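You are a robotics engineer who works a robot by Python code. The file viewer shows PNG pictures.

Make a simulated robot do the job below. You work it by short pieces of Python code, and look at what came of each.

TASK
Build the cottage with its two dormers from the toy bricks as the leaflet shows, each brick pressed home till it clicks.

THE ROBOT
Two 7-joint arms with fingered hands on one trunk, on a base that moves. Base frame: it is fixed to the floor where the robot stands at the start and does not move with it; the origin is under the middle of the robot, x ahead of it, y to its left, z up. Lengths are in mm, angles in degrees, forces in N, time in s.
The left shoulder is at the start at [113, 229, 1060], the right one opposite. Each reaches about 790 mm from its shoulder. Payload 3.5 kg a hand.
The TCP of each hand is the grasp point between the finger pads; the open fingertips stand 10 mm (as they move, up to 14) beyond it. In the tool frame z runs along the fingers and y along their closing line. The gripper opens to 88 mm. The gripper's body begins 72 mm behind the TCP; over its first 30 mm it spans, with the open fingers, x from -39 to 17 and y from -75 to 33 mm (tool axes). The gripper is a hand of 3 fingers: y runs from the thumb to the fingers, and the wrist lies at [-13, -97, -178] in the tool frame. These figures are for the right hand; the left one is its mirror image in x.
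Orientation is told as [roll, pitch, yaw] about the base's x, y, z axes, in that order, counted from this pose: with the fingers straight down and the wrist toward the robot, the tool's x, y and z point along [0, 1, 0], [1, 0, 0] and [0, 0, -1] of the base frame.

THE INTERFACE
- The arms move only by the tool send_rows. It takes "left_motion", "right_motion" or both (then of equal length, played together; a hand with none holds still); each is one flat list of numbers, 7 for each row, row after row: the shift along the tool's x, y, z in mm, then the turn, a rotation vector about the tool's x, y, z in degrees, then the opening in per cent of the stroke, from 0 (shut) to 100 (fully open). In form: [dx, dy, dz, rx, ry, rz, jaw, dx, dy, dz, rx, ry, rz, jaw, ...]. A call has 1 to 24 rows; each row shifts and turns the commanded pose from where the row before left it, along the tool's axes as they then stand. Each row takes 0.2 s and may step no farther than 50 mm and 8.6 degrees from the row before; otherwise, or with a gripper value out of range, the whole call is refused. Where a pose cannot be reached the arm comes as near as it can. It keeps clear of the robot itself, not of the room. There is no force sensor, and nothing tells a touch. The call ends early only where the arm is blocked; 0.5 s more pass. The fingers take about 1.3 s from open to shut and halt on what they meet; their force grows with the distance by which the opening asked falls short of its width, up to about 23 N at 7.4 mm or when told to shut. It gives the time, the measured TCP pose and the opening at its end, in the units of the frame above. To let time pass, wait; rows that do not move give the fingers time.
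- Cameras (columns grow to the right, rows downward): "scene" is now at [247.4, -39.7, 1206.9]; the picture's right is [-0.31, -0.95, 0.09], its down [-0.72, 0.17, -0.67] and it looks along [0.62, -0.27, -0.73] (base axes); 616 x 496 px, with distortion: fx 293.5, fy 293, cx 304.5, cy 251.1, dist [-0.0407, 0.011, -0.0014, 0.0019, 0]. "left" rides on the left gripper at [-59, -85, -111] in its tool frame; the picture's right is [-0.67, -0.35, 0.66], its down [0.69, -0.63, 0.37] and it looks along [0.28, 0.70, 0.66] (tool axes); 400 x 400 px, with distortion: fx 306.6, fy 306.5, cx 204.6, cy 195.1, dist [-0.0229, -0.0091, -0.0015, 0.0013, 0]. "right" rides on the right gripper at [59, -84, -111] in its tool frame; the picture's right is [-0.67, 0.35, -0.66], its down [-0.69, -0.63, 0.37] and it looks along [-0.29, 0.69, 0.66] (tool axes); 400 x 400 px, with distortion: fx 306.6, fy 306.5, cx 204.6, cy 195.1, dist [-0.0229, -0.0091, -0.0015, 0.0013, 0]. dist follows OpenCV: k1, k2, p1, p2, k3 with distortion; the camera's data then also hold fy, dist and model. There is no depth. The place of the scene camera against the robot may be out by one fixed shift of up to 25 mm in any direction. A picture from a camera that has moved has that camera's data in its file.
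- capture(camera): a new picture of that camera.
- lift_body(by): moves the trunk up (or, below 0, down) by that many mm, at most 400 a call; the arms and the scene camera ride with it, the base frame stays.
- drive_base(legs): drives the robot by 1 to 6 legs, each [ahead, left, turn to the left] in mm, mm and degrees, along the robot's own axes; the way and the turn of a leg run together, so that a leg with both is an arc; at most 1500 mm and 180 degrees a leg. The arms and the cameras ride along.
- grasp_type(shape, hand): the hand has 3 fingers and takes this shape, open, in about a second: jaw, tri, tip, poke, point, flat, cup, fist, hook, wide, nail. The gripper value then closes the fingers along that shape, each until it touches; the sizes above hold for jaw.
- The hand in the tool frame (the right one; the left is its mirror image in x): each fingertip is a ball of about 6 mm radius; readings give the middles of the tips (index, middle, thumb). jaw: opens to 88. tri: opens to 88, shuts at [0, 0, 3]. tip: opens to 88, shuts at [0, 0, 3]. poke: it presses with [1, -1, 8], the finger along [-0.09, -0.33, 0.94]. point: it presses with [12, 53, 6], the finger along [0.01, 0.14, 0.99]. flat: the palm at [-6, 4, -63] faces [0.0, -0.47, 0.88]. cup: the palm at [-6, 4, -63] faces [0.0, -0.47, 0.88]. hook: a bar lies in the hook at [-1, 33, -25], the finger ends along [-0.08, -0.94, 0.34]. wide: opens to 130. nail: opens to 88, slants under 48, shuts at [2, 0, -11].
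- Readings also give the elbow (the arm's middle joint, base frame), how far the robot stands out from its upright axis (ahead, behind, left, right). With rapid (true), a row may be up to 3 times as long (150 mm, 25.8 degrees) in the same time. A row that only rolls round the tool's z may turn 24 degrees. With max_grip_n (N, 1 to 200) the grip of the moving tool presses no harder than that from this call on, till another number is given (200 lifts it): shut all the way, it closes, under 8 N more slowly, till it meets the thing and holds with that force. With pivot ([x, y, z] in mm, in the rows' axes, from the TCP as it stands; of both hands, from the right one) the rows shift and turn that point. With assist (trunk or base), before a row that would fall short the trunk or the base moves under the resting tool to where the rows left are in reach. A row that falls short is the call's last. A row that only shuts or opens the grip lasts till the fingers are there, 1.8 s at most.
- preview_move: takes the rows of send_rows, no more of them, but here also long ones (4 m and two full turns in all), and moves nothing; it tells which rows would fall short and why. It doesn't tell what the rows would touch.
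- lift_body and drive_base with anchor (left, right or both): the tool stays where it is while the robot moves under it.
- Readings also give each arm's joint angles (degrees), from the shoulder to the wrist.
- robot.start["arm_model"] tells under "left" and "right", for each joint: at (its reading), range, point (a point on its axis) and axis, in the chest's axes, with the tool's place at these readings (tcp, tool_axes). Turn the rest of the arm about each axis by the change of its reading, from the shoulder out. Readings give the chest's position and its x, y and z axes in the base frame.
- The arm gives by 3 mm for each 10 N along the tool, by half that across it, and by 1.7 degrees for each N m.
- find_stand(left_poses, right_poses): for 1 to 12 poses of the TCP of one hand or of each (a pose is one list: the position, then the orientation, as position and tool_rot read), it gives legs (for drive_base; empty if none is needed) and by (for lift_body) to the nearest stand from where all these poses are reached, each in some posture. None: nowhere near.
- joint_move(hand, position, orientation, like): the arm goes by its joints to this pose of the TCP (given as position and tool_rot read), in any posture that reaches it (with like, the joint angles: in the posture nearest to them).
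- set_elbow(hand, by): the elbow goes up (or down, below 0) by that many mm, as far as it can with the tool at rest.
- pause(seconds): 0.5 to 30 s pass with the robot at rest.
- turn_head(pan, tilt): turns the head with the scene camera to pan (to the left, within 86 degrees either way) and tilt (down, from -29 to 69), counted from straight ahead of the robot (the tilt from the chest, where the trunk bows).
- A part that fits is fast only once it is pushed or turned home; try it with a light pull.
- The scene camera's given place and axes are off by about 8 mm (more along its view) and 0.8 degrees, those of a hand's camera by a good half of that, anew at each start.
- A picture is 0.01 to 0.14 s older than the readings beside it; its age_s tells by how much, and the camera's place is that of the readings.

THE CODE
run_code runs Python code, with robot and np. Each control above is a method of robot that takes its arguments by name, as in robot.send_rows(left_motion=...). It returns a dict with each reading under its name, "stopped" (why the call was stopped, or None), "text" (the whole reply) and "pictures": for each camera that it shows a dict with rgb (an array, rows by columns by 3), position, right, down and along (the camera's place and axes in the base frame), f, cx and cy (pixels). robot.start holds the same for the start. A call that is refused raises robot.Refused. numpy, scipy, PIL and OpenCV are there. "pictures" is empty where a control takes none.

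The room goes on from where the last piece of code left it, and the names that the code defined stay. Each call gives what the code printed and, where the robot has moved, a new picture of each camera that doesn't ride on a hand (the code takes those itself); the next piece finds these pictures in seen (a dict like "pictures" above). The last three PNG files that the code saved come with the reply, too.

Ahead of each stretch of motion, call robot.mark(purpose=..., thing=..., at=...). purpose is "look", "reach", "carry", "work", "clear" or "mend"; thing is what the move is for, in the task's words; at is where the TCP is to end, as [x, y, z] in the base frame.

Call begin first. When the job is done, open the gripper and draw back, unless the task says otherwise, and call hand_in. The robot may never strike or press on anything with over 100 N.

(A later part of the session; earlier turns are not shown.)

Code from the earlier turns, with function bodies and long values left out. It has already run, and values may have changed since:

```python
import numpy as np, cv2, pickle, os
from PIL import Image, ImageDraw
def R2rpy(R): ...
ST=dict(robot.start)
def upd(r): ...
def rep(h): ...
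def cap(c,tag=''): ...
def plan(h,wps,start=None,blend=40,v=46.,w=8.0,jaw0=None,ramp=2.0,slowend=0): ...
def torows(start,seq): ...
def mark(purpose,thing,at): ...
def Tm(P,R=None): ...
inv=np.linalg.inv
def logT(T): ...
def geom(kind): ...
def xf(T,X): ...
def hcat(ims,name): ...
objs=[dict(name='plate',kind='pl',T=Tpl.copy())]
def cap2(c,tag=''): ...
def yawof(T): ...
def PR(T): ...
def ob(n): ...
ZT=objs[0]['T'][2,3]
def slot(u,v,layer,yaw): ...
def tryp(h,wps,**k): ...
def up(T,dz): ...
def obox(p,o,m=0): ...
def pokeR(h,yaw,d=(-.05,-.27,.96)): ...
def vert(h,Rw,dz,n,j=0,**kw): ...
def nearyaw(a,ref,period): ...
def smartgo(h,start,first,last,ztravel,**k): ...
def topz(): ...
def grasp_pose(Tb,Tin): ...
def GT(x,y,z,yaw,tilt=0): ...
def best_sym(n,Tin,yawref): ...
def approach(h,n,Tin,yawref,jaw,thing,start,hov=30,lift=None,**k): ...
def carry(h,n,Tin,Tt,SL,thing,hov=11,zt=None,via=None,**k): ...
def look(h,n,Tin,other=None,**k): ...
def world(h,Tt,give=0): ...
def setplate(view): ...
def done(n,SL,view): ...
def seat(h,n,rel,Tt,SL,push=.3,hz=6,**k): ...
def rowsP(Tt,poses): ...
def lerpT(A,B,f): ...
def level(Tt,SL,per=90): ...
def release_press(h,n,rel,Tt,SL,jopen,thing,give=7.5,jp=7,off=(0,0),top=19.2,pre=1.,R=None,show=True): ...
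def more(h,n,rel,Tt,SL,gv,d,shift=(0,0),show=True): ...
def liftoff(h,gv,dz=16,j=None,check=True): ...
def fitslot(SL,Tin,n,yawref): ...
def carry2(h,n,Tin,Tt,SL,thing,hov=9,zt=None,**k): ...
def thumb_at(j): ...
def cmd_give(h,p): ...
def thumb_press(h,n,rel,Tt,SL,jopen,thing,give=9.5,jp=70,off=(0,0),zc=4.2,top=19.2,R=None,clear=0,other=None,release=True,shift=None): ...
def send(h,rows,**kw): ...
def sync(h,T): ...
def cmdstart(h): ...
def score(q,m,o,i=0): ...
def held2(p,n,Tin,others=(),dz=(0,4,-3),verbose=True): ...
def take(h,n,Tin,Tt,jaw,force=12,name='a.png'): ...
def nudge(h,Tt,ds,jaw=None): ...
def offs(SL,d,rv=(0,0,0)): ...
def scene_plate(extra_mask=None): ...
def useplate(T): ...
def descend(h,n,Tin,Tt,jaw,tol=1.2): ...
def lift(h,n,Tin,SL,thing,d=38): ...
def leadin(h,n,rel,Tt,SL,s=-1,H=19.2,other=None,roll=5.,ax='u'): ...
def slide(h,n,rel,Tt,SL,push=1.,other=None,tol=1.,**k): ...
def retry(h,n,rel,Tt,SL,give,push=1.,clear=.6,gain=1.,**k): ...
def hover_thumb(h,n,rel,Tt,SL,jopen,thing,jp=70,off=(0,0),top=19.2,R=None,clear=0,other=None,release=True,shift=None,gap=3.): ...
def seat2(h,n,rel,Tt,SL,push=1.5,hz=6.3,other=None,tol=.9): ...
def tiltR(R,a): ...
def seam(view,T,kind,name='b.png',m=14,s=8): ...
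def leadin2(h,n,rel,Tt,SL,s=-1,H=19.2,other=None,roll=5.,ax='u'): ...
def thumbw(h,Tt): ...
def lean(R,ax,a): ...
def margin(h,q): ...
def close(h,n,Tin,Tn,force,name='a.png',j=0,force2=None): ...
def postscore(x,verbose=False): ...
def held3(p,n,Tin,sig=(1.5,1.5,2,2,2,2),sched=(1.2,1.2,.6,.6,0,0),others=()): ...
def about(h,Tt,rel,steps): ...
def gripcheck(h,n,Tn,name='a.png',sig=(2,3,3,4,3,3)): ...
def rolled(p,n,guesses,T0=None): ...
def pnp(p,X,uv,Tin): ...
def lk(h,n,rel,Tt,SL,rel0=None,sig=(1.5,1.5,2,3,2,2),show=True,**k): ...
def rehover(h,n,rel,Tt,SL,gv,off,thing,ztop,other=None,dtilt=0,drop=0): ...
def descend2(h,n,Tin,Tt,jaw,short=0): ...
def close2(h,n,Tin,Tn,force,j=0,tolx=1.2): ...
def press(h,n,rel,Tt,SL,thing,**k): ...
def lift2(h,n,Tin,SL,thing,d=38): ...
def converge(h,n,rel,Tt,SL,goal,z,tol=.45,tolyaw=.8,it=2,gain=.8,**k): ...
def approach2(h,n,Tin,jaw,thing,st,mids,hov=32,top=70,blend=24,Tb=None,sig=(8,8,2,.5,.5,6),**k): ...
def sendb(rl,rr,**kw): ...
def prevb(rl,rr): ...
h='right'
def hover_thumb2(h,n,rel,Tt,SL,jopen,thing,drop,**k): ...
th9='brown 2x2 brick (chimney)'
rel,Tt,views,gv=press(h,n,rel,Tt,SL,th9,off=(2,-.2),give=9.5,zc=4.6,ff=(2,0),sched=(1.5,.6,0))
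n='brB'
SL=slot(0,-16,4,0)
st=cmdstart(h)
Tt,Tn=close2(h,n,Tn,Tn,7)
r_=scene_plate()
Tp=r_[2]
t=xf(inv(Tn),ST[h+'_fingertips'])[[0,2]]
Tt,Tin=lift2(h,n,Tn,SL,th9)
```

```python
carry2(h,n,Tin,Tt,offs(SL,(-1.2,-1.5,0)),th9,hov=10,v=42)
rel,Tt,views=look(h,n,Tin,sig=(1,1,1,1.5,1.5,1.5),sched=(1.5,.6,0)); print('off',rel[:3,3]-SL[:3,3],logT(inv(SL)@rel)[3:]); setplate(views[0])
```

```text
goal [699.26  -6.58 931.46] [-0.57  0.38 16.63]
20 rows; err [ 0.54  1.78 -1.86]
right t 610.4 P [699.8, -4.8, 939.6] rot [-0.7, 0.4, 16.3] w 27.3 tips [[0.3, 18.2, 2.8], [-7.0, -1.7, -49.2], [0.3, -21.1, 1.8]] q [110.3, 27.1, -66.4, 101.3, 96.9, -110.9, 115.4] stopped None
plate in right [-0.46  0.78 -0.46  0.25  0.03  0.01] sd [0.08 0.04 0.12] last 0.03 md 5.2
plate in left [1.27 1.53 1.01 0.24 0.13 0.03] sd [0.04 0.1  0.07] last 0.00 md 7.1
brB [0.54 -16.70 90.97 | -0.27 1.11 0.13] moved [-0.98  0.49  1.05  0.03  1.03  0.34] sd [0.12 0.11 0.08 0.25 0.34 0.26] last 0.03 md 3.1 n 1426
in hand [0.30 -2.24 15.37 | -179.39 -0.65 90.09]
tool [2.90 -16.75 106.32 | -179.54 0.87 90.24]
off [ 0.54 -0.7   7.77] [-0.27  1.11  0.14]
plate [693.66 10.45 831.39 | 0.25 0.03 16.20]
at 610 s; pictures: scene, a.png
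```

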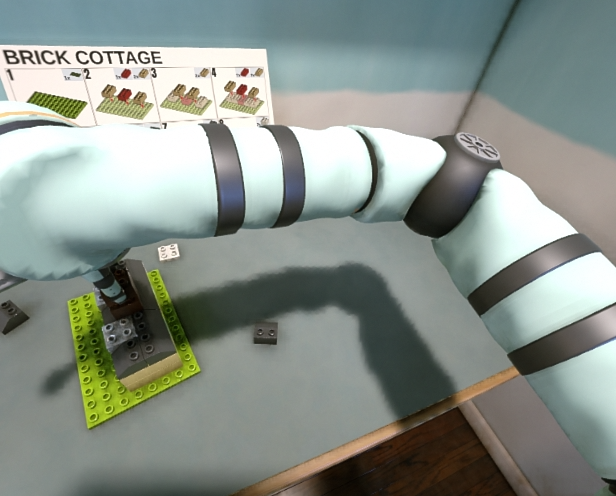

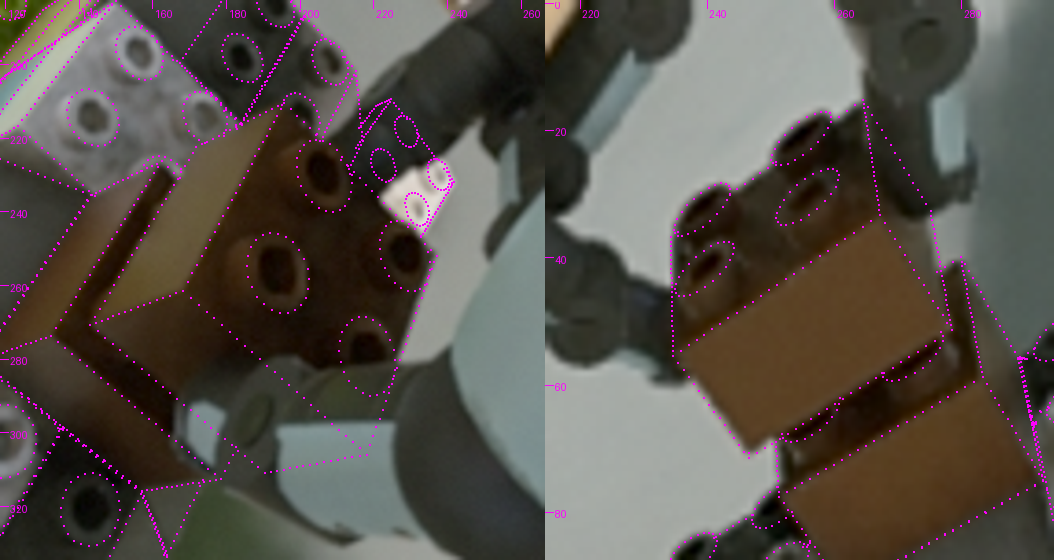

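```python
sync(h,objs[0]['T']@Tt)
about(h,Tt,rel,[(-.7,.8,-1.9,.1,-.6,-.1)])
rel,Tt,views=lk(h,n,rel,Tt,SL,sig=(.7,.7,.7,1,1,1))
```

```text
right t 611.0 P [700.4, -3.7, 938.1] rot [-0.7, -0.3, 16.5] w 27.3 tips [[0.3, 18.2, 2.8], [-7.0, -1.7, -49.2], [0.3, -21.1, 1.8]] q [110.1, 27.1, -66.6, 102.0, 96.1, -110.8, 116.0] stopped None
plate in right [-1.01  0.    0.81  0.29 -0.05 -0.12] sd [0.08 0.04 0.12] last 0.02 md 5.6
plate in left [1.75 0.62 0.92 0.23 0.14 0.02] sd [0.04 0.1  0.07] last 0.04 md 6.4
brB [-0.43 -15.93 89.99 | -0.15 0.56 0.17] moved [-0.07  0.03  0.01  0.03  0.07  0.04] sd [0.11 0.11 0.08 0.24 0.32 0.25] last 0.04 md 2.8 n 1455
in hand [0.33 -2.31 15.36 | -179.36 -0.72 90.05]
tool [1.84 -16.04 105.37 | 179.84 0.79 90.23]
off [-0.43  0.07  6.79] [-0.15  0.56  0.18]
plate [692.69 10.17 832.66 | 0.28 -0.05 16.08]
at 611 s; pictures: scene, a.png
```

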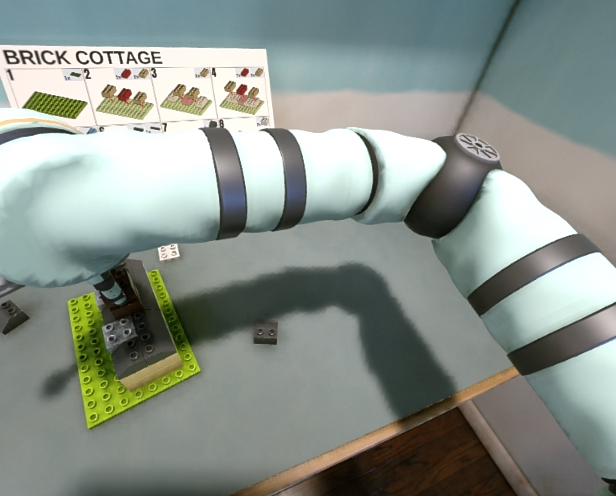

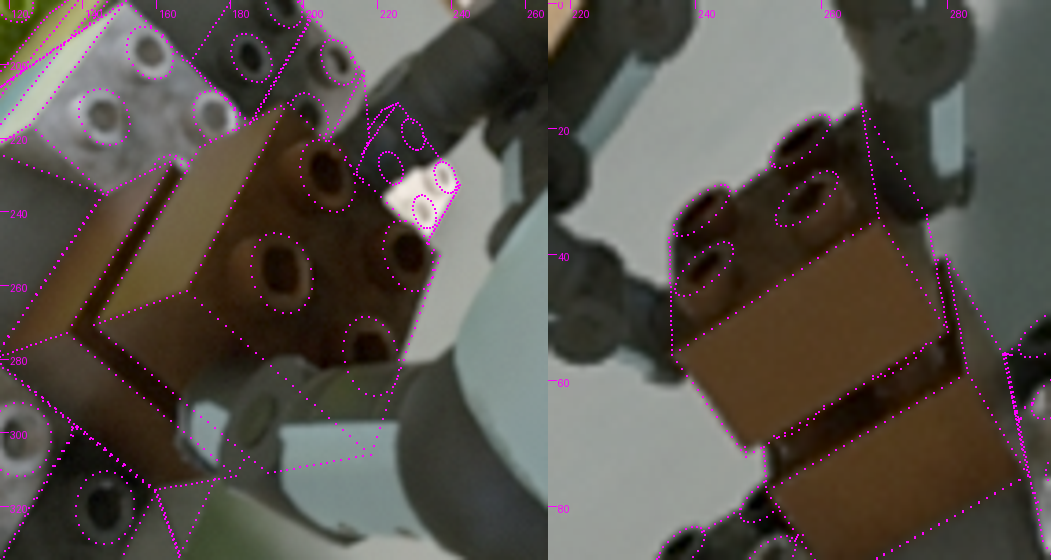

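```python
about(h,Tt,rel,[(.1,0,-1.5,0),(0,0,-1.8,0),(0,0,-1.4,0)])
rel,Tt,views=lk(h,n,rel,Tt,SL,rel0=up(SL,3.6),sig=(1,1,2,2,1.5,1))
```

```text
right t 611.8 P [701.8, -5.4, 933.8] rot [-0.7, -0.3, 16.5] w 27.9 tips [[0.3, 18.2, 2.8], [-7.0, -1.7, -49.2], [0.3, -22.0, 2.1]] q [109.6, 27.0, -66.9, 102.0, 95.3, -110.5, 115.9] stopped None
plate in right [-0.64  0.05  0.95  0.24  0.03  0.2 ] sd [0.08 0.04 0.12] last 0.02 md 5.4
plate in left [ 2.32 -1.19 -0.88  0.18  0.02 -0.  ] sd [0.04 0.1  0.07] last 0.02 md 6.8
brB [-0.14 -15.76 86.49 | 0.41 0.69 -0.07] moved [-0.14  0.24 -0.31  0.41  0.69 -0.07] sd [0.11 0.1  0.08 0.23 0.32 0.25] last 0.03 md 2.6 n 1396
in hand [0.60 -2.77 14.65 | -178.80 -0.86 90.26]
tool [2.59 -16.15 101.16 | 179.83 0.80 90.20]
off [-0.14  0.24  3.29] [ 0.41  0.69 -0.07]
plate [692.06 10.04 832.80 | 0.24 0.03 16.27]
at 612 s; pictures: scene, a.png
```

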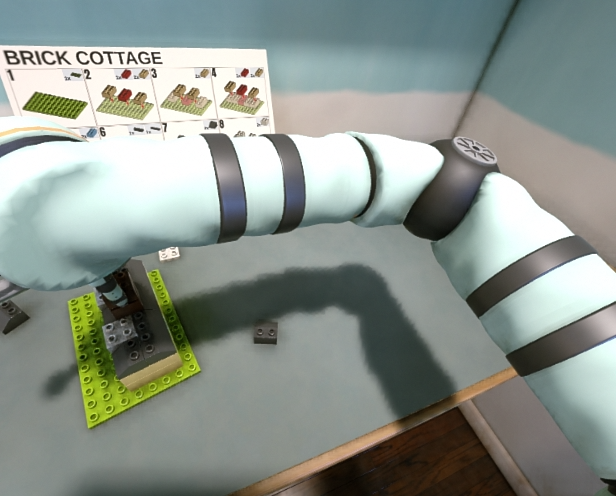

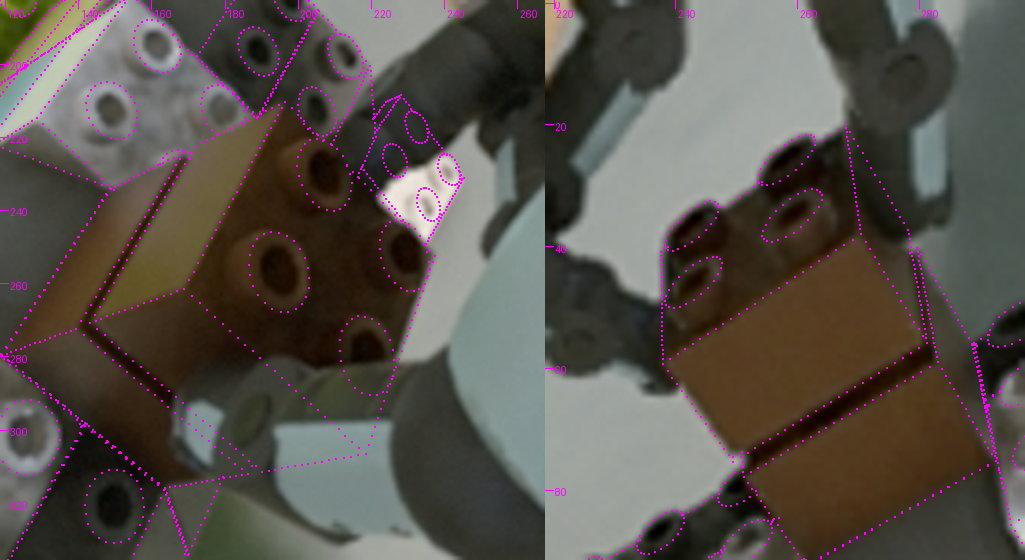

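```python
sync(h,objs[0]['T']@Tt)
rel,Tt,views=hover_thumb(h,n,rel,Tt,SL,47,th9,R=tiltR(level(Tt,SL),7),off=(2.5,.5),shift=-1.8)
print(thumbw(h,Tt)-SL[:3,3])
```

```text
right t 615.0 P [735.9, 6.0, 958.1] rot [0.0, -7.1, 16.4] w 61.0 tips [[-0.1, 35.3, 2.8], [-7.8, -2.8, -40.1], [-1.6, -37.3, 1.8]] q [110.1, 26.2, -64.5, 98.0, 87.9, -108.2, 111.2] stopped None
plate in right [ 0.41  1.24  0.28  0.3   0.05 -0.1 ] sd [0.13 0.08 0.2 ] last 0.03 md 6.2
plate in left [ 3.17 -1.31 -1.    0.18  0.03 -0.18] sd [0.04 0.1  0.07] last 0.02 md 6.6
brB [0.12 -15.74 86.36 | 0.79 0.48 0.38] moved [ 0.26  0.02 -0.13  0.38 -0.2   0.46] sd [0.07 0.09 0.09 0.22 0.23 0.19] last 0.03 md 3.4 n 1757
in hand [0.30 -43.51 34.34 | -178.97 -7.44 89.93]
tool [39.15 -15.67 125.72 | 173.04 0.23 90.31]
off [0.12 0.26 3.16 0.79 0.48 0.38] thumb [ 2.35 -1.49 36.22]
[ 2.35 -1.49 36.22]
at 615 s; pictures: scene, a.png
```

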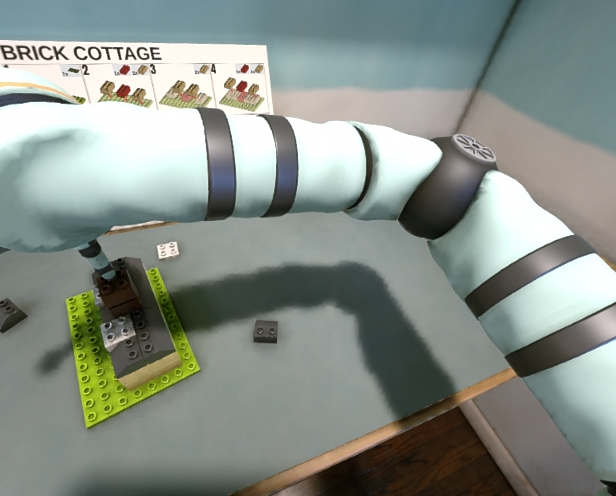

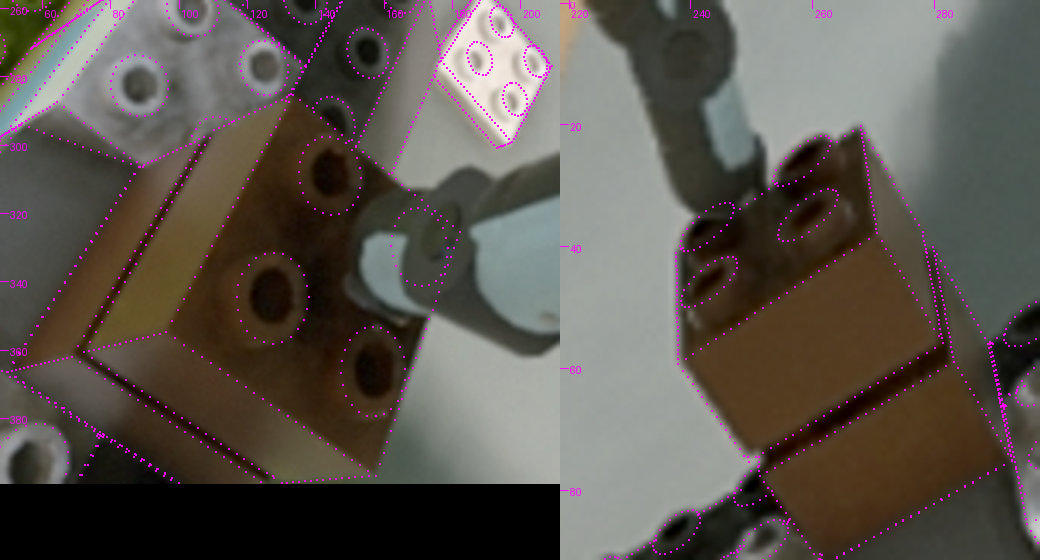

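```python
rel,Tt,views,gv=press(h,n,rel,Tt,SL,th9,off=(2,-.2),give=9.5,zc=4.6,ff=(2,0),sched=(1.5,.6,0))
```

```text
right t 616.6 P [737.7, 5.0, 947.0] rot [0.4, -5.7, 16.2] w 61.6 tips [[-0.1, 35.3, 2.8], [-7.8, -2.8, -40.1], [-0.2, -38.6, 2.2]] q [108.7, 25.6, -64.8, 96.6, 87.2, -106.9, 109.8] stopped None
plate in right [ 0.27 -0.91  1.15  0.3   0.05 -0.13] sd [0.11 0.07 0.17] last 0.02 md 5.8
plate in left [ 2.25  0.74 -0.5   0.2   0.01 -0.12] sd [0.04 0.1  0.07] last 0.04 md 6.4
brB [-0.05 -15.87 82.93 | 0.23 0.40 0.05] moved [-0.05  0.13 -1.07  0.23  0.4   0.05] sd [0.09 0.11 0.1  0.25 0.25 0.18] last 0.02 md 2.7 n 1429
in hand [-0.50 -43.22 27.18 | -179.94 -5.99 90.21]
tool [40.32 -15.27 114.18 | 174.41 -0.15 90.26]
off [-0.05  0.13 -0.27  0.23  0.4   0.05] give 10.4 thumb [ 2.11  0.37 25.04]
plate [692.57 9.23 832.99 | 0.30 0.05 16.15]
at 617 s; pictures: scene, a.png, b.png
```

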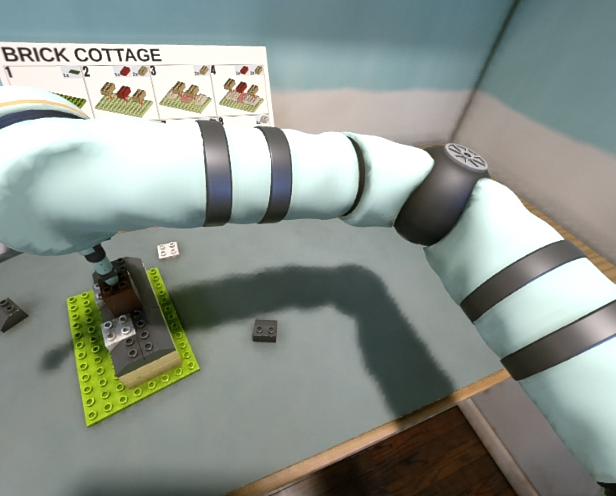

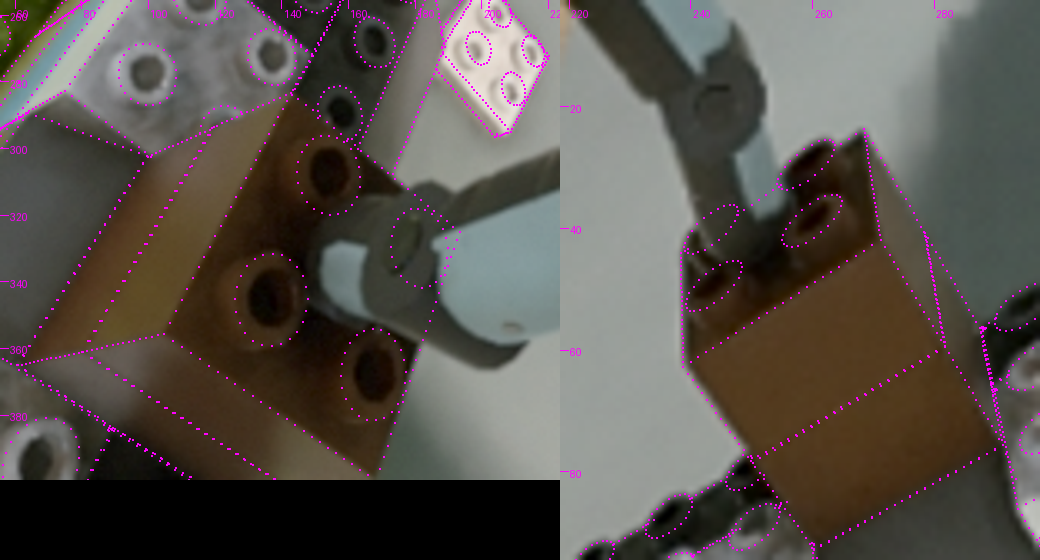

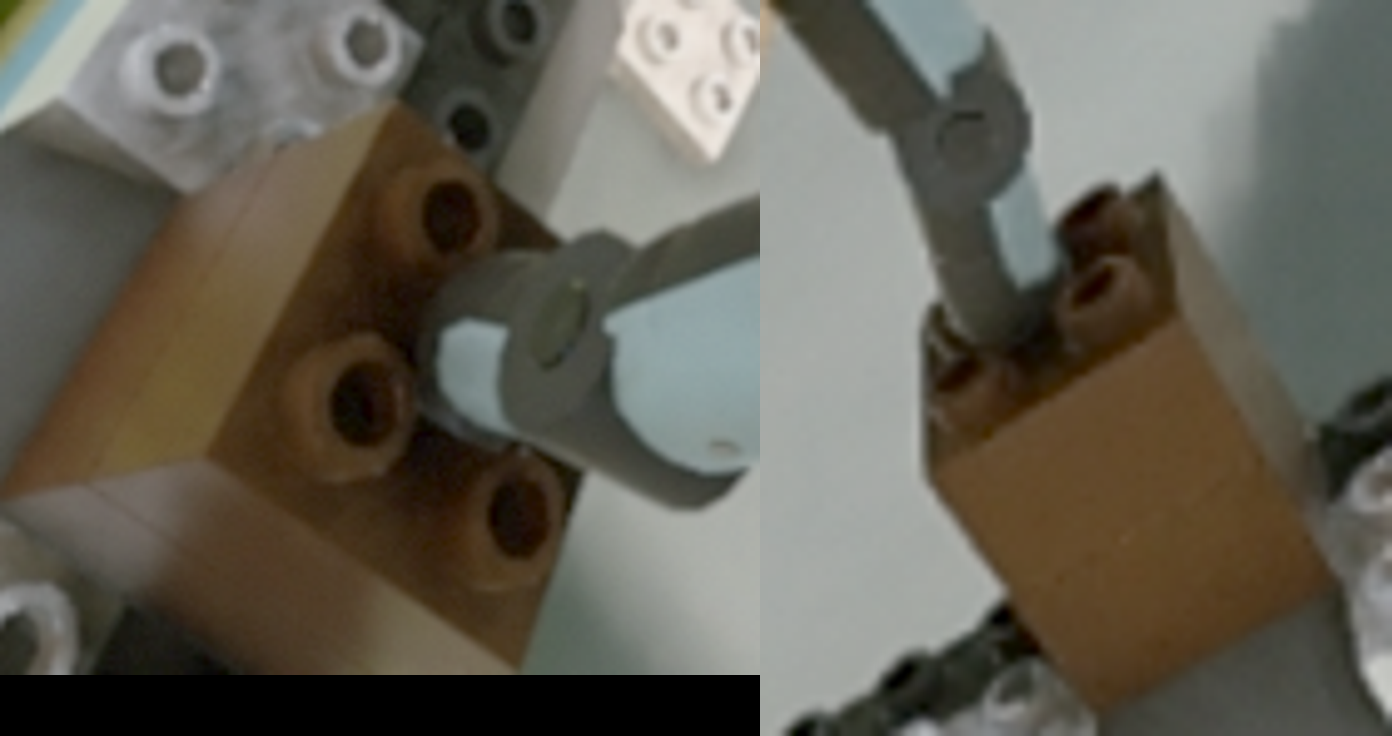

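```python
done(n,SL,views[0])
n='whP'; th10='white 2x2 plate (doorstep)'; SL=slot(0,48,0,0); Tin=GT(0,-1,8.6,90)
print(ob(n)['kind'],geom(ob(n)['kind'])[3])
st=cmdstart(h)
Tg=objs[0]['T']@SL@inv(Tin); Pg,Rg=PR(Tg); P,R=PR(ob(n)['T']@inv(Tin))
print(tryp(h,[(st[0]+[0,0,45],None,None),(P+[-10,0,130],R,52),(P,R,52),(P+[0,0,110],R,52),(Pg+[0,0,110],Rg,52),(Pg,Rg,52)],start=st))
P0=P.copy()
Tt=approach2(h,n,Tin,48,th10,st,[(st[0]+[0,0,48],None,None),(P+[-25,6,140],None,None)],hov=30,top=75)
```

```text
plate [692.57 9.23 832.99 | 0.30 0.05 16.15]
wp (15.85, 15.85, 6.4)
aim minus tracked [ 2.61 -0.15  0.97]
(True, 15, 'every row is in reach')
(True, 8, 'every row is in reach')
right t 618.7 P [842.2, -44.1, 870.8] rot [0.1, 0.0, 7.1] w 39.7 tips [[0.2, 25.1, 2.9], [-7.8, -2.8, -40.1], [-0.4, -26.3, 2.1]] q [100.1, 24.2, -64.7, 75.7, 78.9, -95.8, 94.2] stopped None
whP [838.95 -41.76 831.49 | -0.08 -0.03 7.51] moved [-1.45 -0.22 -0.36 -0.08 -0.03  0.17] sd [0.42 0.28 0.68 0.43 0.43 0.42] last 0.03 md 8.0 n 3482
[838.95 -41.76 831.49 | -0.08 -0.03 7.51]
at 619 s; pictures: scene, a.png
```

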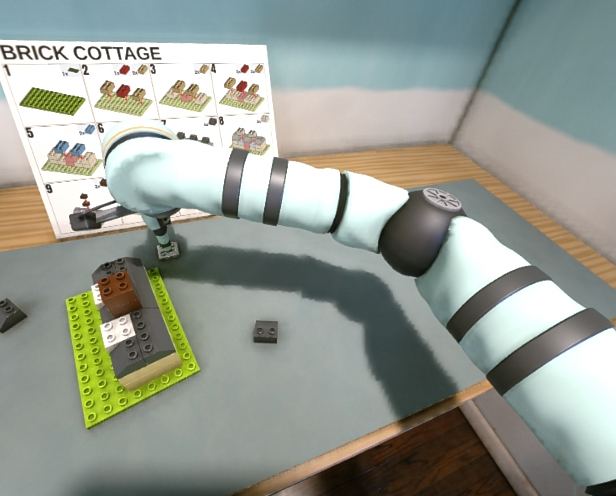

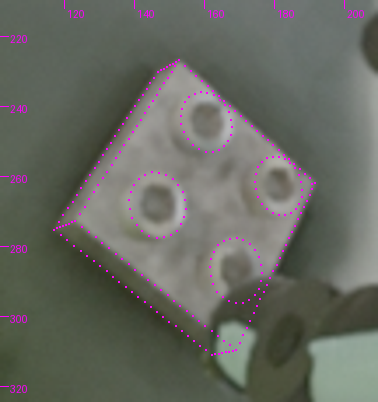

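```python
Tg=Tm(ob(n)['T'][:3,3],yawof(ob(n)['T']))@inv(Tin)
c=xf(inv(objs[0]['T'])@Tg,[(59,-84,-111),(59+3.5,-84-8.3,-111-8)]); print(c)
p2=cap2('left','post'); p3=cap('scene')
hcat([Image.fromarray(p2['rgb'][:200,100:]).resize((1050,700),Image.BICUBIC),Image.fromarray(p3['rgb'][170:345,40:215]).resize((700,700),Image.BICUBIC)],'b.png')
```

```text
[[ 53.24 -18.88 119.24]
 [ 45.56 -14.18 127.24]]
at 619 s; pictures: b.png
```

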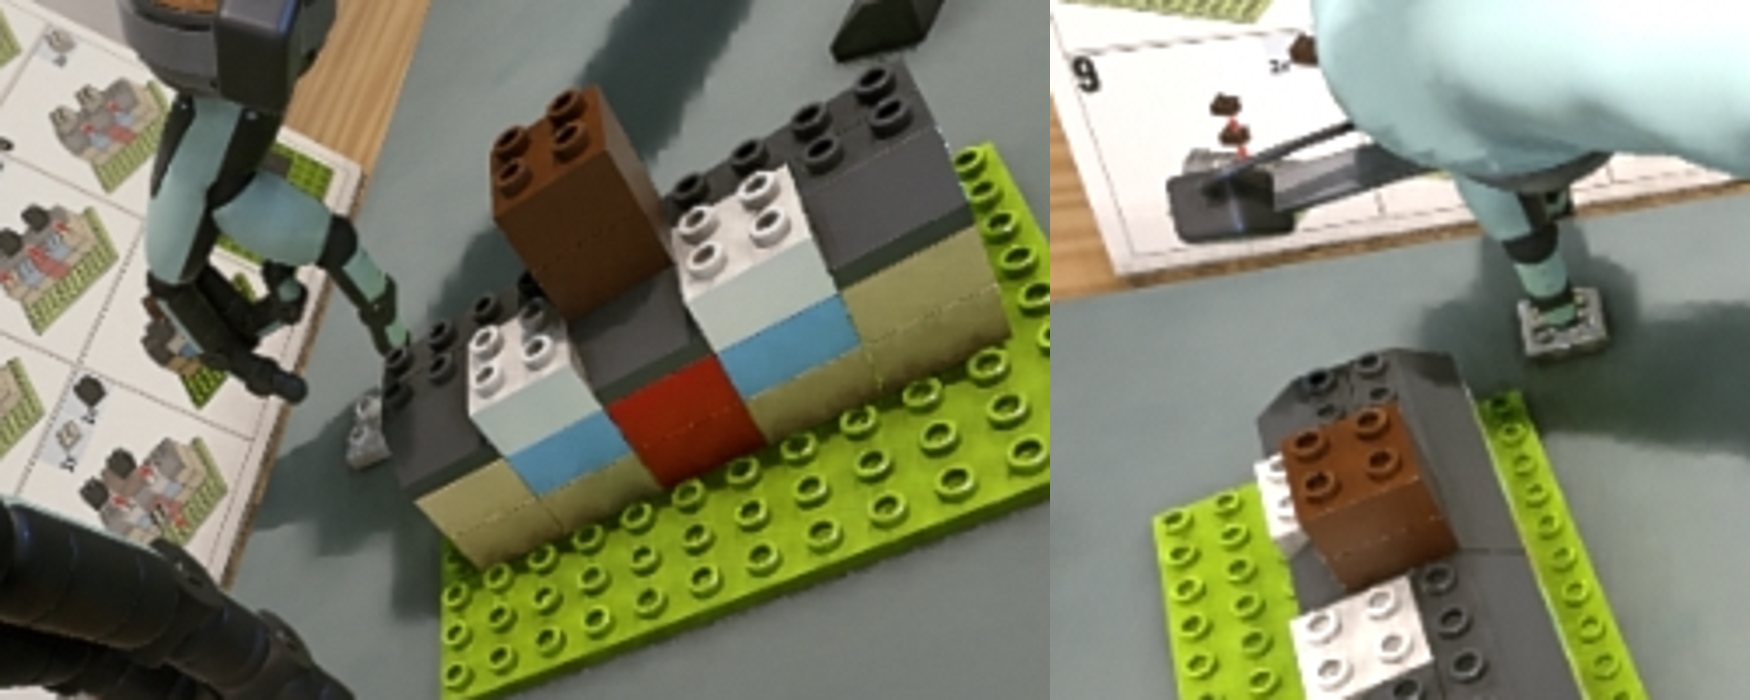

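```python
Tin=GT(0,-1,9.0,90)
Tt,Tn=descend2(h,n,Tin,Tt,48)
print('tips above table',xf(Tt,ST[h+'_fingertips'])[:,2]-ZT)
```

```text
right t 619.8 P [841.0, -38.5, 841.5] rot [0.2, 0.0, 7.1] w 41.7 tips [[0.6, 27.3, 2.7], [-6.3, -2.7, -38.9], [0.0, -28.2, 2.0]] q [97.8, 22.5, -66.1, 74.6, 75.2, -93.1, 94.2] stopped None
whP [839.73 -42.13 832.01 | -0.12 -0.04 7.53] moved [ 0.71 -0.48  0.51 -0.03 -0.01  0.02] sd [0.47 0.32 0.59 0.42 0.42 0.41] last 0.01 md 8.2 n 3560
in tool [-3.12 -0.89 9.49 | 179.59 0.10 89.66]
tips in brick [[28.2, 3.5, 6.8], [-1.7, -3.5, 48.4], [-27.3, 3.2, 7.6]]
tips above table [ 6.94 48.53  7.69]
at 620 s; pictures: scene, a.png
```

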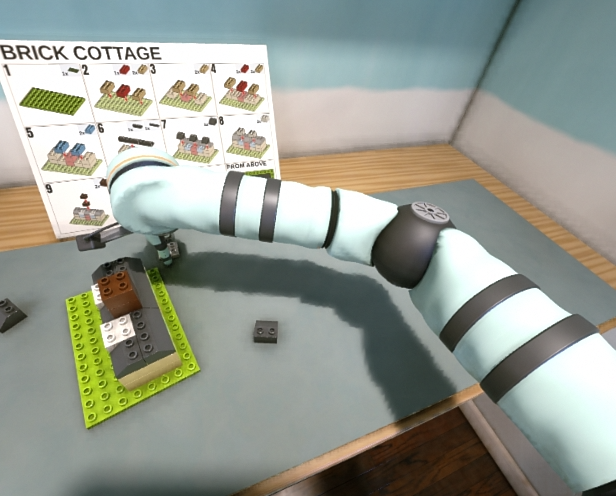

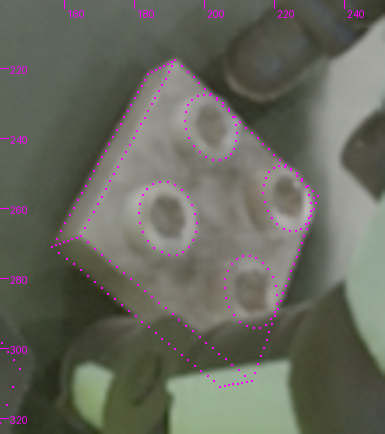

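```python
Tin=GT(-.3,-1,7.6,90)
Tt,Tn=close2(h,n,Tin,Tn,5)
print('tips above table',xf(Tt,ST[h+'_fingertips'])[:,2]-ZT)
```

```text
right t 620.7 P [841.5, -41.6, 842.1] rot [0.4, -0.3, 7.3] w 35.1 tips [[0.2, 24.1, 3.5], [-6.3, -2.7, -38.9], [1.1, -25.7, 3.0]] q [97.4, 23.0, -66.0, 75.1, 74.8, -92.7, 94.0] stopped None
in hand [0.02 -1.02 9.14 | 179.63 -0.20 89.71] md 8.3 sd [0.61 0.38 0.72 0.77 0.76 0.46]
tips apart 36.4 world [840.20 -41.45 832.74 | -0.05 -0.01 7.64]
tips in brick [[25.1, 0.0, 5.7], [-1.9, -6.6, 48.0], [-24.7, 1.2, 6.1]]
tips above table [ 6.63 48.89  6.94]
at 621 s; pictures: scene, a.png
```

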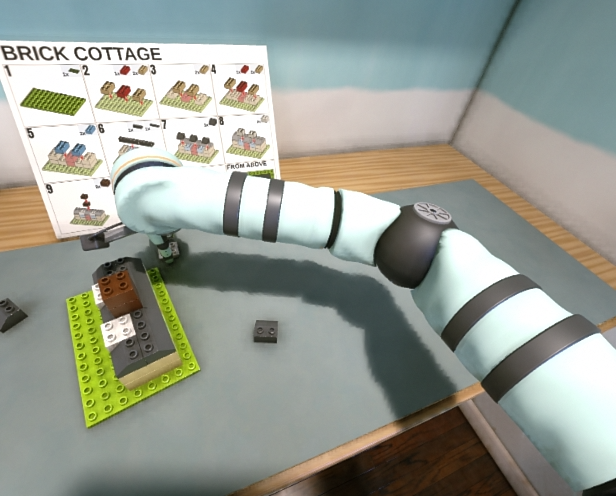

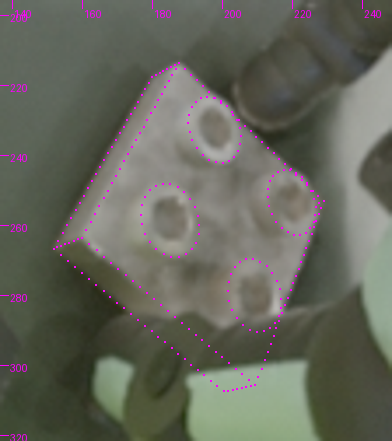

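```python
Tt,Tn=gripcheck(h,n,Tn,sig=(2,3,2,2,2,3)); rep(h)
```

```text
in hand [-0.18 -0.70 9.52 | 179.56 -0.06 89.68] md 8.6 sd [0.61 0.38 0.72 0.78 0.77 0.46]
tips apart 36.4 world [840.55 -41.61 832.36 | -0.12 -0.16 7.66]
tips in brick [[24.8, 0.2, 6.0], [-2.1, -6.5, 48.4], [-25.0, 1.4, 6.5]]
right t 620.7 P [841.5, -41.6, 842.1] rot [0.4, -0.3, 7.3] w 35.1 tips [[0.2, 24.1, 3.5], [-6.3, -2.7, -38.9], [1.1, -25.7, 3.0]] q [97.4, 23.0, -66.0, 75.1, 74.8, -92.7, 94.0] stopped None
at 621 s; pictures: a.png
```

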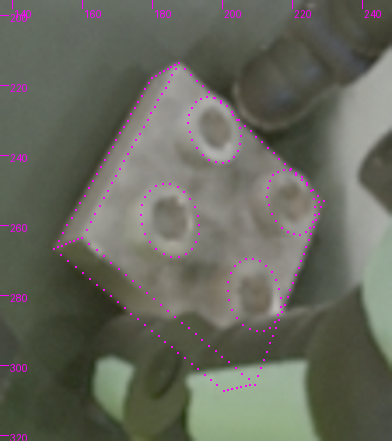

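```python
send(h,[[0,0,-1.7,0,0,0,0],[0,0,0,0,0,0,0],[0,0,0,0,0,0,0]]); rep(h)
Tt,Tn=gripcheck(h,n,Tn,sig=(2,3,2,2,2,3)); print('tips above table',xf(Tt,ST[h+'_fingertips'])[:,2]-ZT)
```

```text
right t 621.8 P [842.0, -41.9, 843.2] rot [0.2, -0.2, 7.3] w 25.5 tips [[0.3, 19.4, 3.7], [-7.3, -3.5, -43.3], [0.9, -18.9, 2.3]] q [97.5, 23.1, -65.9, 75.4, 75.1, -93.1, 94.2] stopped None
in hand [-0.01 -0.28 10.00 | 179.79 0.41 89.76] md 9.0 sd [0.72 0.44 0.86 0.93 0.93 0.5 ]
tips apart 26.8 world [840.09 -41.46 832.79 | 0.13 -0.51 7.59]
tips in brick [[19.7, 0.2, 6.2], [-2.9, -7.5, 53.3], [-18.6, 1.0, 7.8]]
tips above table [ 7.27 54.18  8.61]
at 622 s; pictures: scene, a.png
```

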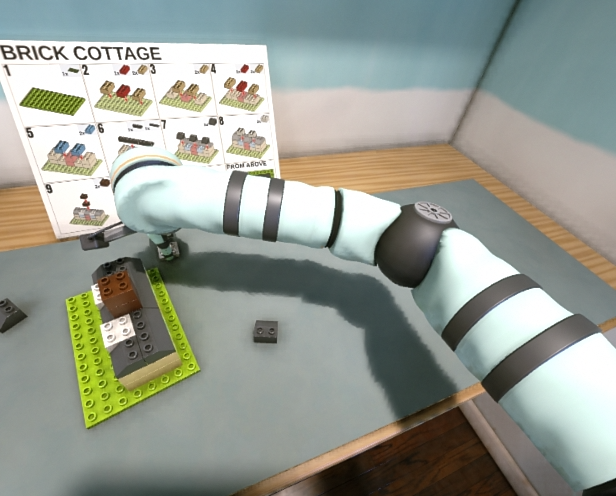

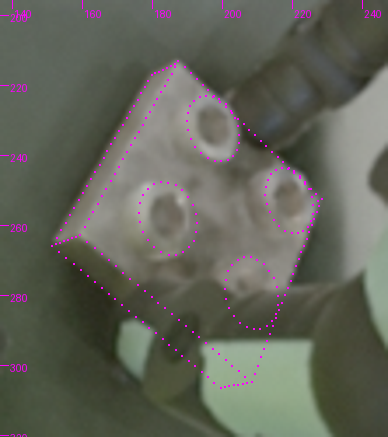

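```python
r_=scene_plate(); Tp=r_[2]; useplate(Tp)
Tt,Tin=lift2(h,n,Tn,SL,th10,d=16)
```

```text
plate in scene [ 2.02  0.14  0.02 -0.02  0.1   0.03] sd [0.13 0.06 0.17] last 0.03 md 9.3
plate (scene) [694.47 9.92 831.87 | -0.02 0.10 16.17]
right t 623.3 P [840.4, -41.2, 859.8] rot [0.2, -0.1, 7.3] w 21.4 tips [[-0.5, 14.4, 2.7], [-6.6, -2.1, -47.6], [0.6, -15.2, 1.6]] q [99.0, 23.4, -65.0, 75.7, 77.2, -95.0, 94.5] stopped None
in hand [1.03 -2.19 12.69 | 177.02 1.10 89.36] md 8.7 sd [0.6  0.31 0.79 1.03 1.07 0.54]
tips apart 21.4 world [837.03 -39.75 845.98 | -2.73 -1.18 7.94]
tips in brick [[16.8, -2.2, 9.6], [1.2, -10.7, 59.8], [-12.8, -0.9, 11.3]]
moved in hand [-1.93  1.06 -2.67 -2.76 -0.7   0.38]
at 623 s; pictures: scene, b.png
```

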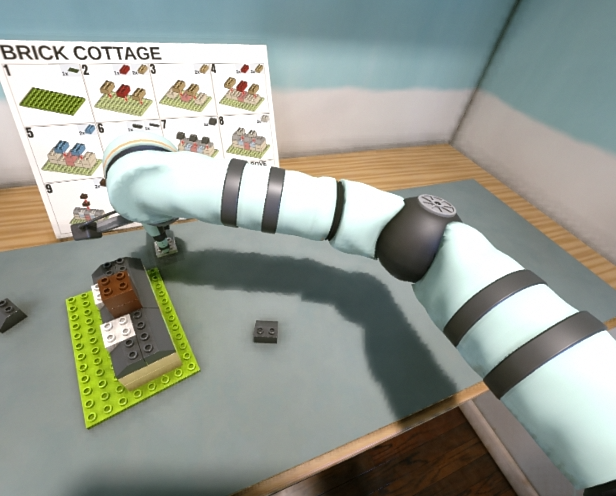

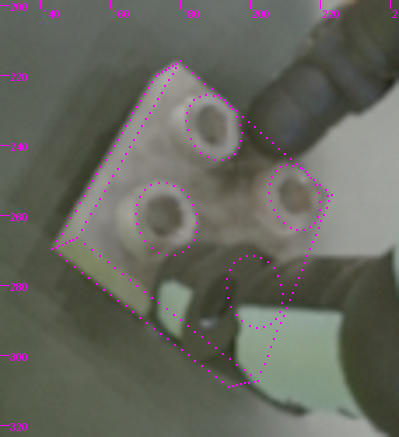

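```python
r=upd(robot.pause(seconds=1)); rep(h)
Tt,Tn=gripcheck(h,n,Tin,sig=(2,3,3,4,4,3))
p2=cap2('left','post'); p3=cap('scene'); p4=cap2('right','x')
hcat([Image.fromarray(p2['rgb'][60:160,160:260]).resize((700,700),Image.BICUBIC),Image.fromarray(p4['rgb'][190:330,120:260]).resize((700,700),Image.BICUBIC)],'b.png')
```

```text
right t 624.3 P [842.2, -40.8, 859.2] rot [0.2, -0.1, 7.3] w 21.4 tips [[-0.5, 14.4, 2.7], [-6.6, -2.1, -47.6], [0.6, -15.2, 1.6]] q [98.9, 23.5, -65.0, 75.7, 77.1, -94.9, 94.4] stopped None
in hand [0.56 -1.52 13.43 | 175.56 1.68 89.32] md 8.6 sd [0.71 0.33 0.96 1.13 1.23 0.54]
tips apart 21.4 world [837.89 -41.75 844.79 | -4.17 -1.61 7.96]
tips in brick [[16.2, -2.0, 10.1], [1.1, -11.9, 60.3], [-13.3, -0.7, 12.2]]
at 624 s; pictures: scene, a.png, b.png
```

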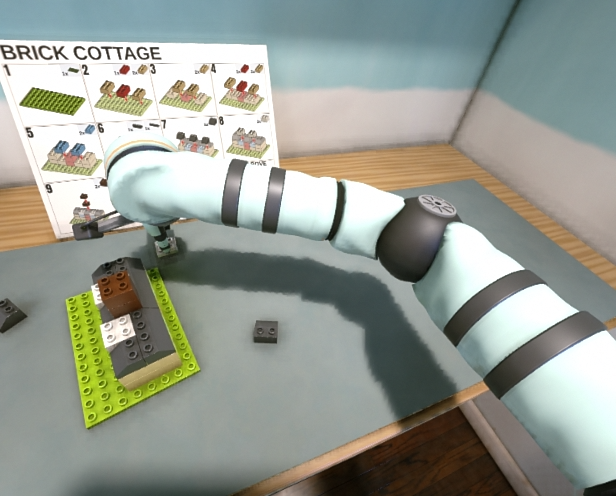

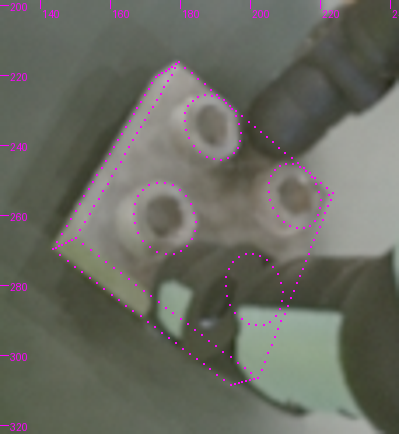

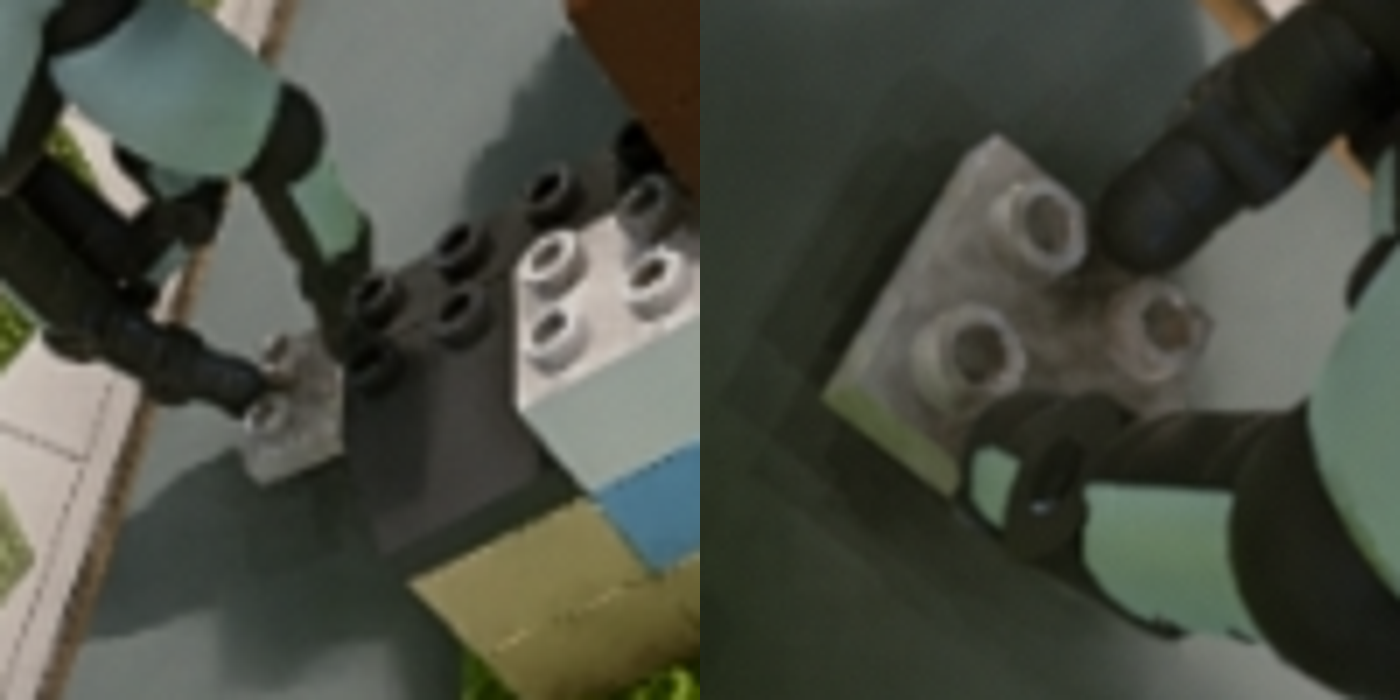

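```python
Tin=lerpT(Tin,Tn,.5); PT=objs[0]['T']; Pg,Rg=PR(PT@SL@inv(Tin)); print(Pg,R2rpy(Rg),xf(inv(PT),Tt[:3,3]))
mark('carry',th10,Pg); sync(h,Tt); P0,R0_=PR(Tt)
wps=[(P0+[0,0,18],None,None),(xf(PT,[132,54,48]),None,None),(Pg+[0,0,27],Rg,None),(Pg+[0,0,11],Rg,None)]
print(tryp(h,wps,start=(P0,R0_),blend=45,v=24))
s,seq=plan(h,wps,start=(P0,R0_),blend=45,v=24,slowend=.5); print(np.round([xf(inv(PT),x[0]) for x in seq]).tolist())
```

```text
[683.63  55.04 851.18] [ 3.69  1.43 15.61] [124.77 -90.43  26.36]
(True, 14, 'every row is in reach')
[[125.0, -90.0, 32.0], [125.0, -79.0, 42.0], [127.0, -55.0, 45.0], [128.0, -32.0, 46.0], [129.0, -8.0, 46.0], [130.0, 15.0, 47.0], [124.0, 38.0, 48.0], [105.0, 50.0, 48.0], [81.0, 51.0, 47.0], [58.0, 50.0, 47.0], [34.0, 48.0, 47.0], [11.0, 47.0, 44.0], [2.0, 46.0, 35.0], [2.0, 46.0, 30.0]]
at 624 s; pictures: scene
```

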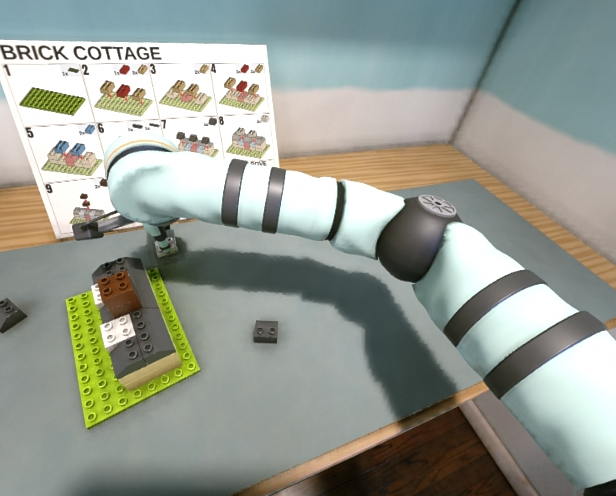

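```python
send(h,torows(s,seq)); rep(h)
rel,Tt,views=look(h,n,Tin,sig=(1.5,1.5,1.5,3,3,2),sched=(1.5,.6,0)); print('off',rel[:3,3]-SL[:3,3],logT(inv(SL)@rel)[3:]); setplate(views[0])
```

```text
right t 627.4 P [683.1, 53.9, 860.8] rot [3.8, 1.2, 15.5] w 21.3 tips [[-0.5, 14.4, 2.7], [-6.6, -2.1, -47.6], [0.6, -15.2, 1.6]] q [101.4, 14.5, -68.3, 95.0, 82.9, -107.6, 118.9] stopped None
plate in right [-2.23  0.43 -0.15  0.44  0.04  0.18] sd [0.06 0.06 0.07] last 0.03 md 5.2
plate in left [-0.18  1.16  1.37 -0.28  0.09 -0.24] sd [0.12 0.24 0.2 ] last 0.04 md 7.9
whP [-0.36 48.76 14.30 | 1.19 -0.09 0.03] moved [-0.29  0.36  0.45  1.54  0.22  0.16] sd [0.23 0.16 0.28 0.84 0.85 0.48] last 0.01 md 9.4 n 861
in hand [1.17 -2.16 12.64 | 177.83 1.15 89.19]
tool [2.02 46.82 26.80 | -178.89 -3.35 89.22]
off [-0.36  0.76  7.9 ] [ 1.19 -0.09  0.03]
plate [692.20 9.71 831.70 | 0.44 0.05 16.35]
at 627 s; pictures: scene, a.png
```

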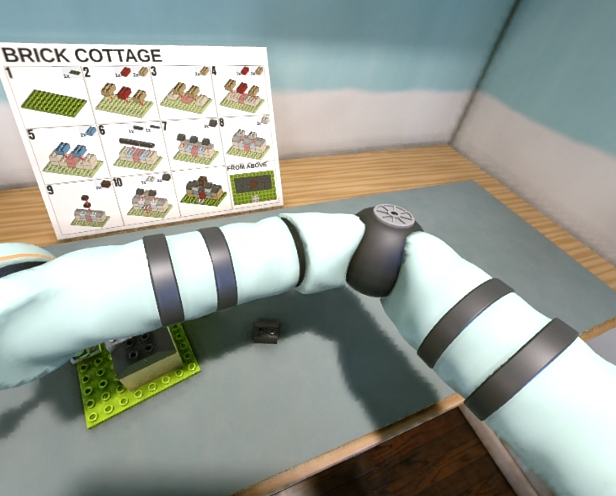

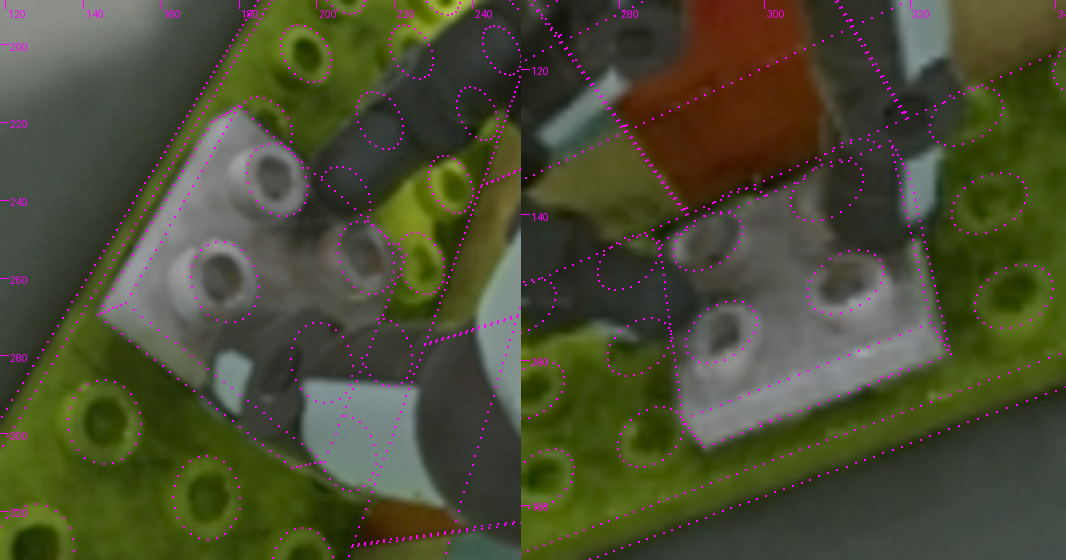

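```python
sync(h,objs[0]['T']@Tt)
about(h,Tt,rel,[(.1,-.45,-1.8,-.5,0,0),(0,0,-1.9,0),(0,0,-1.4,0)])
rel,Tt,views=lk(h,n,rel,Tt,SL,rel0=up(SL,3.8),sig=(1,1,2,2,2,1))
```

```text
right t 628.3 P [684.4, 55.5, 857.0] rot [3.1, 1.1, 15.6] w 21.3 tips [[-0.5, 14.4, 2.7], [-6.6, -2.1, -47.6], [0.3, -15.3, 2.1]] q [101.3, 14.1, -68.7, 94.2, 82.6, -107.5, 118.4] stopped None
plate in right [ 0.31 -0.96  1.31  0.33  0.03 -0.1 ] sd [0.06 0.06 0.07] last 0.02 md 5.5
plate in left [ 1.96  0.83  1.33 -0.08  0.16 -0.5 ] sd [0.13 0.26 0.22] last 0.03 md 8.6
whP [0.87 48.64 11.11 | 0.71 -0.34 0.22] moved [ 0.88  0.64  0.9   0.71 -0.34  0.22] sd [0.22 0.16 0.28 0.78 0.75 0.43] last 0.03 md 10.3 n 835
in hand [1.33 -2.52 12.30 | 177.95 1.37 89.05]
tool [3.60 46.69 23.28 | -178.93 -2.75 89.29]
off [0.87 0.64 4.71] [ 0.71 -0.34  0.22]
plate [692.77 8.87 833.16 | 0.33 0.03 16.25]
at 628 s; pictures: scene, a.png
```

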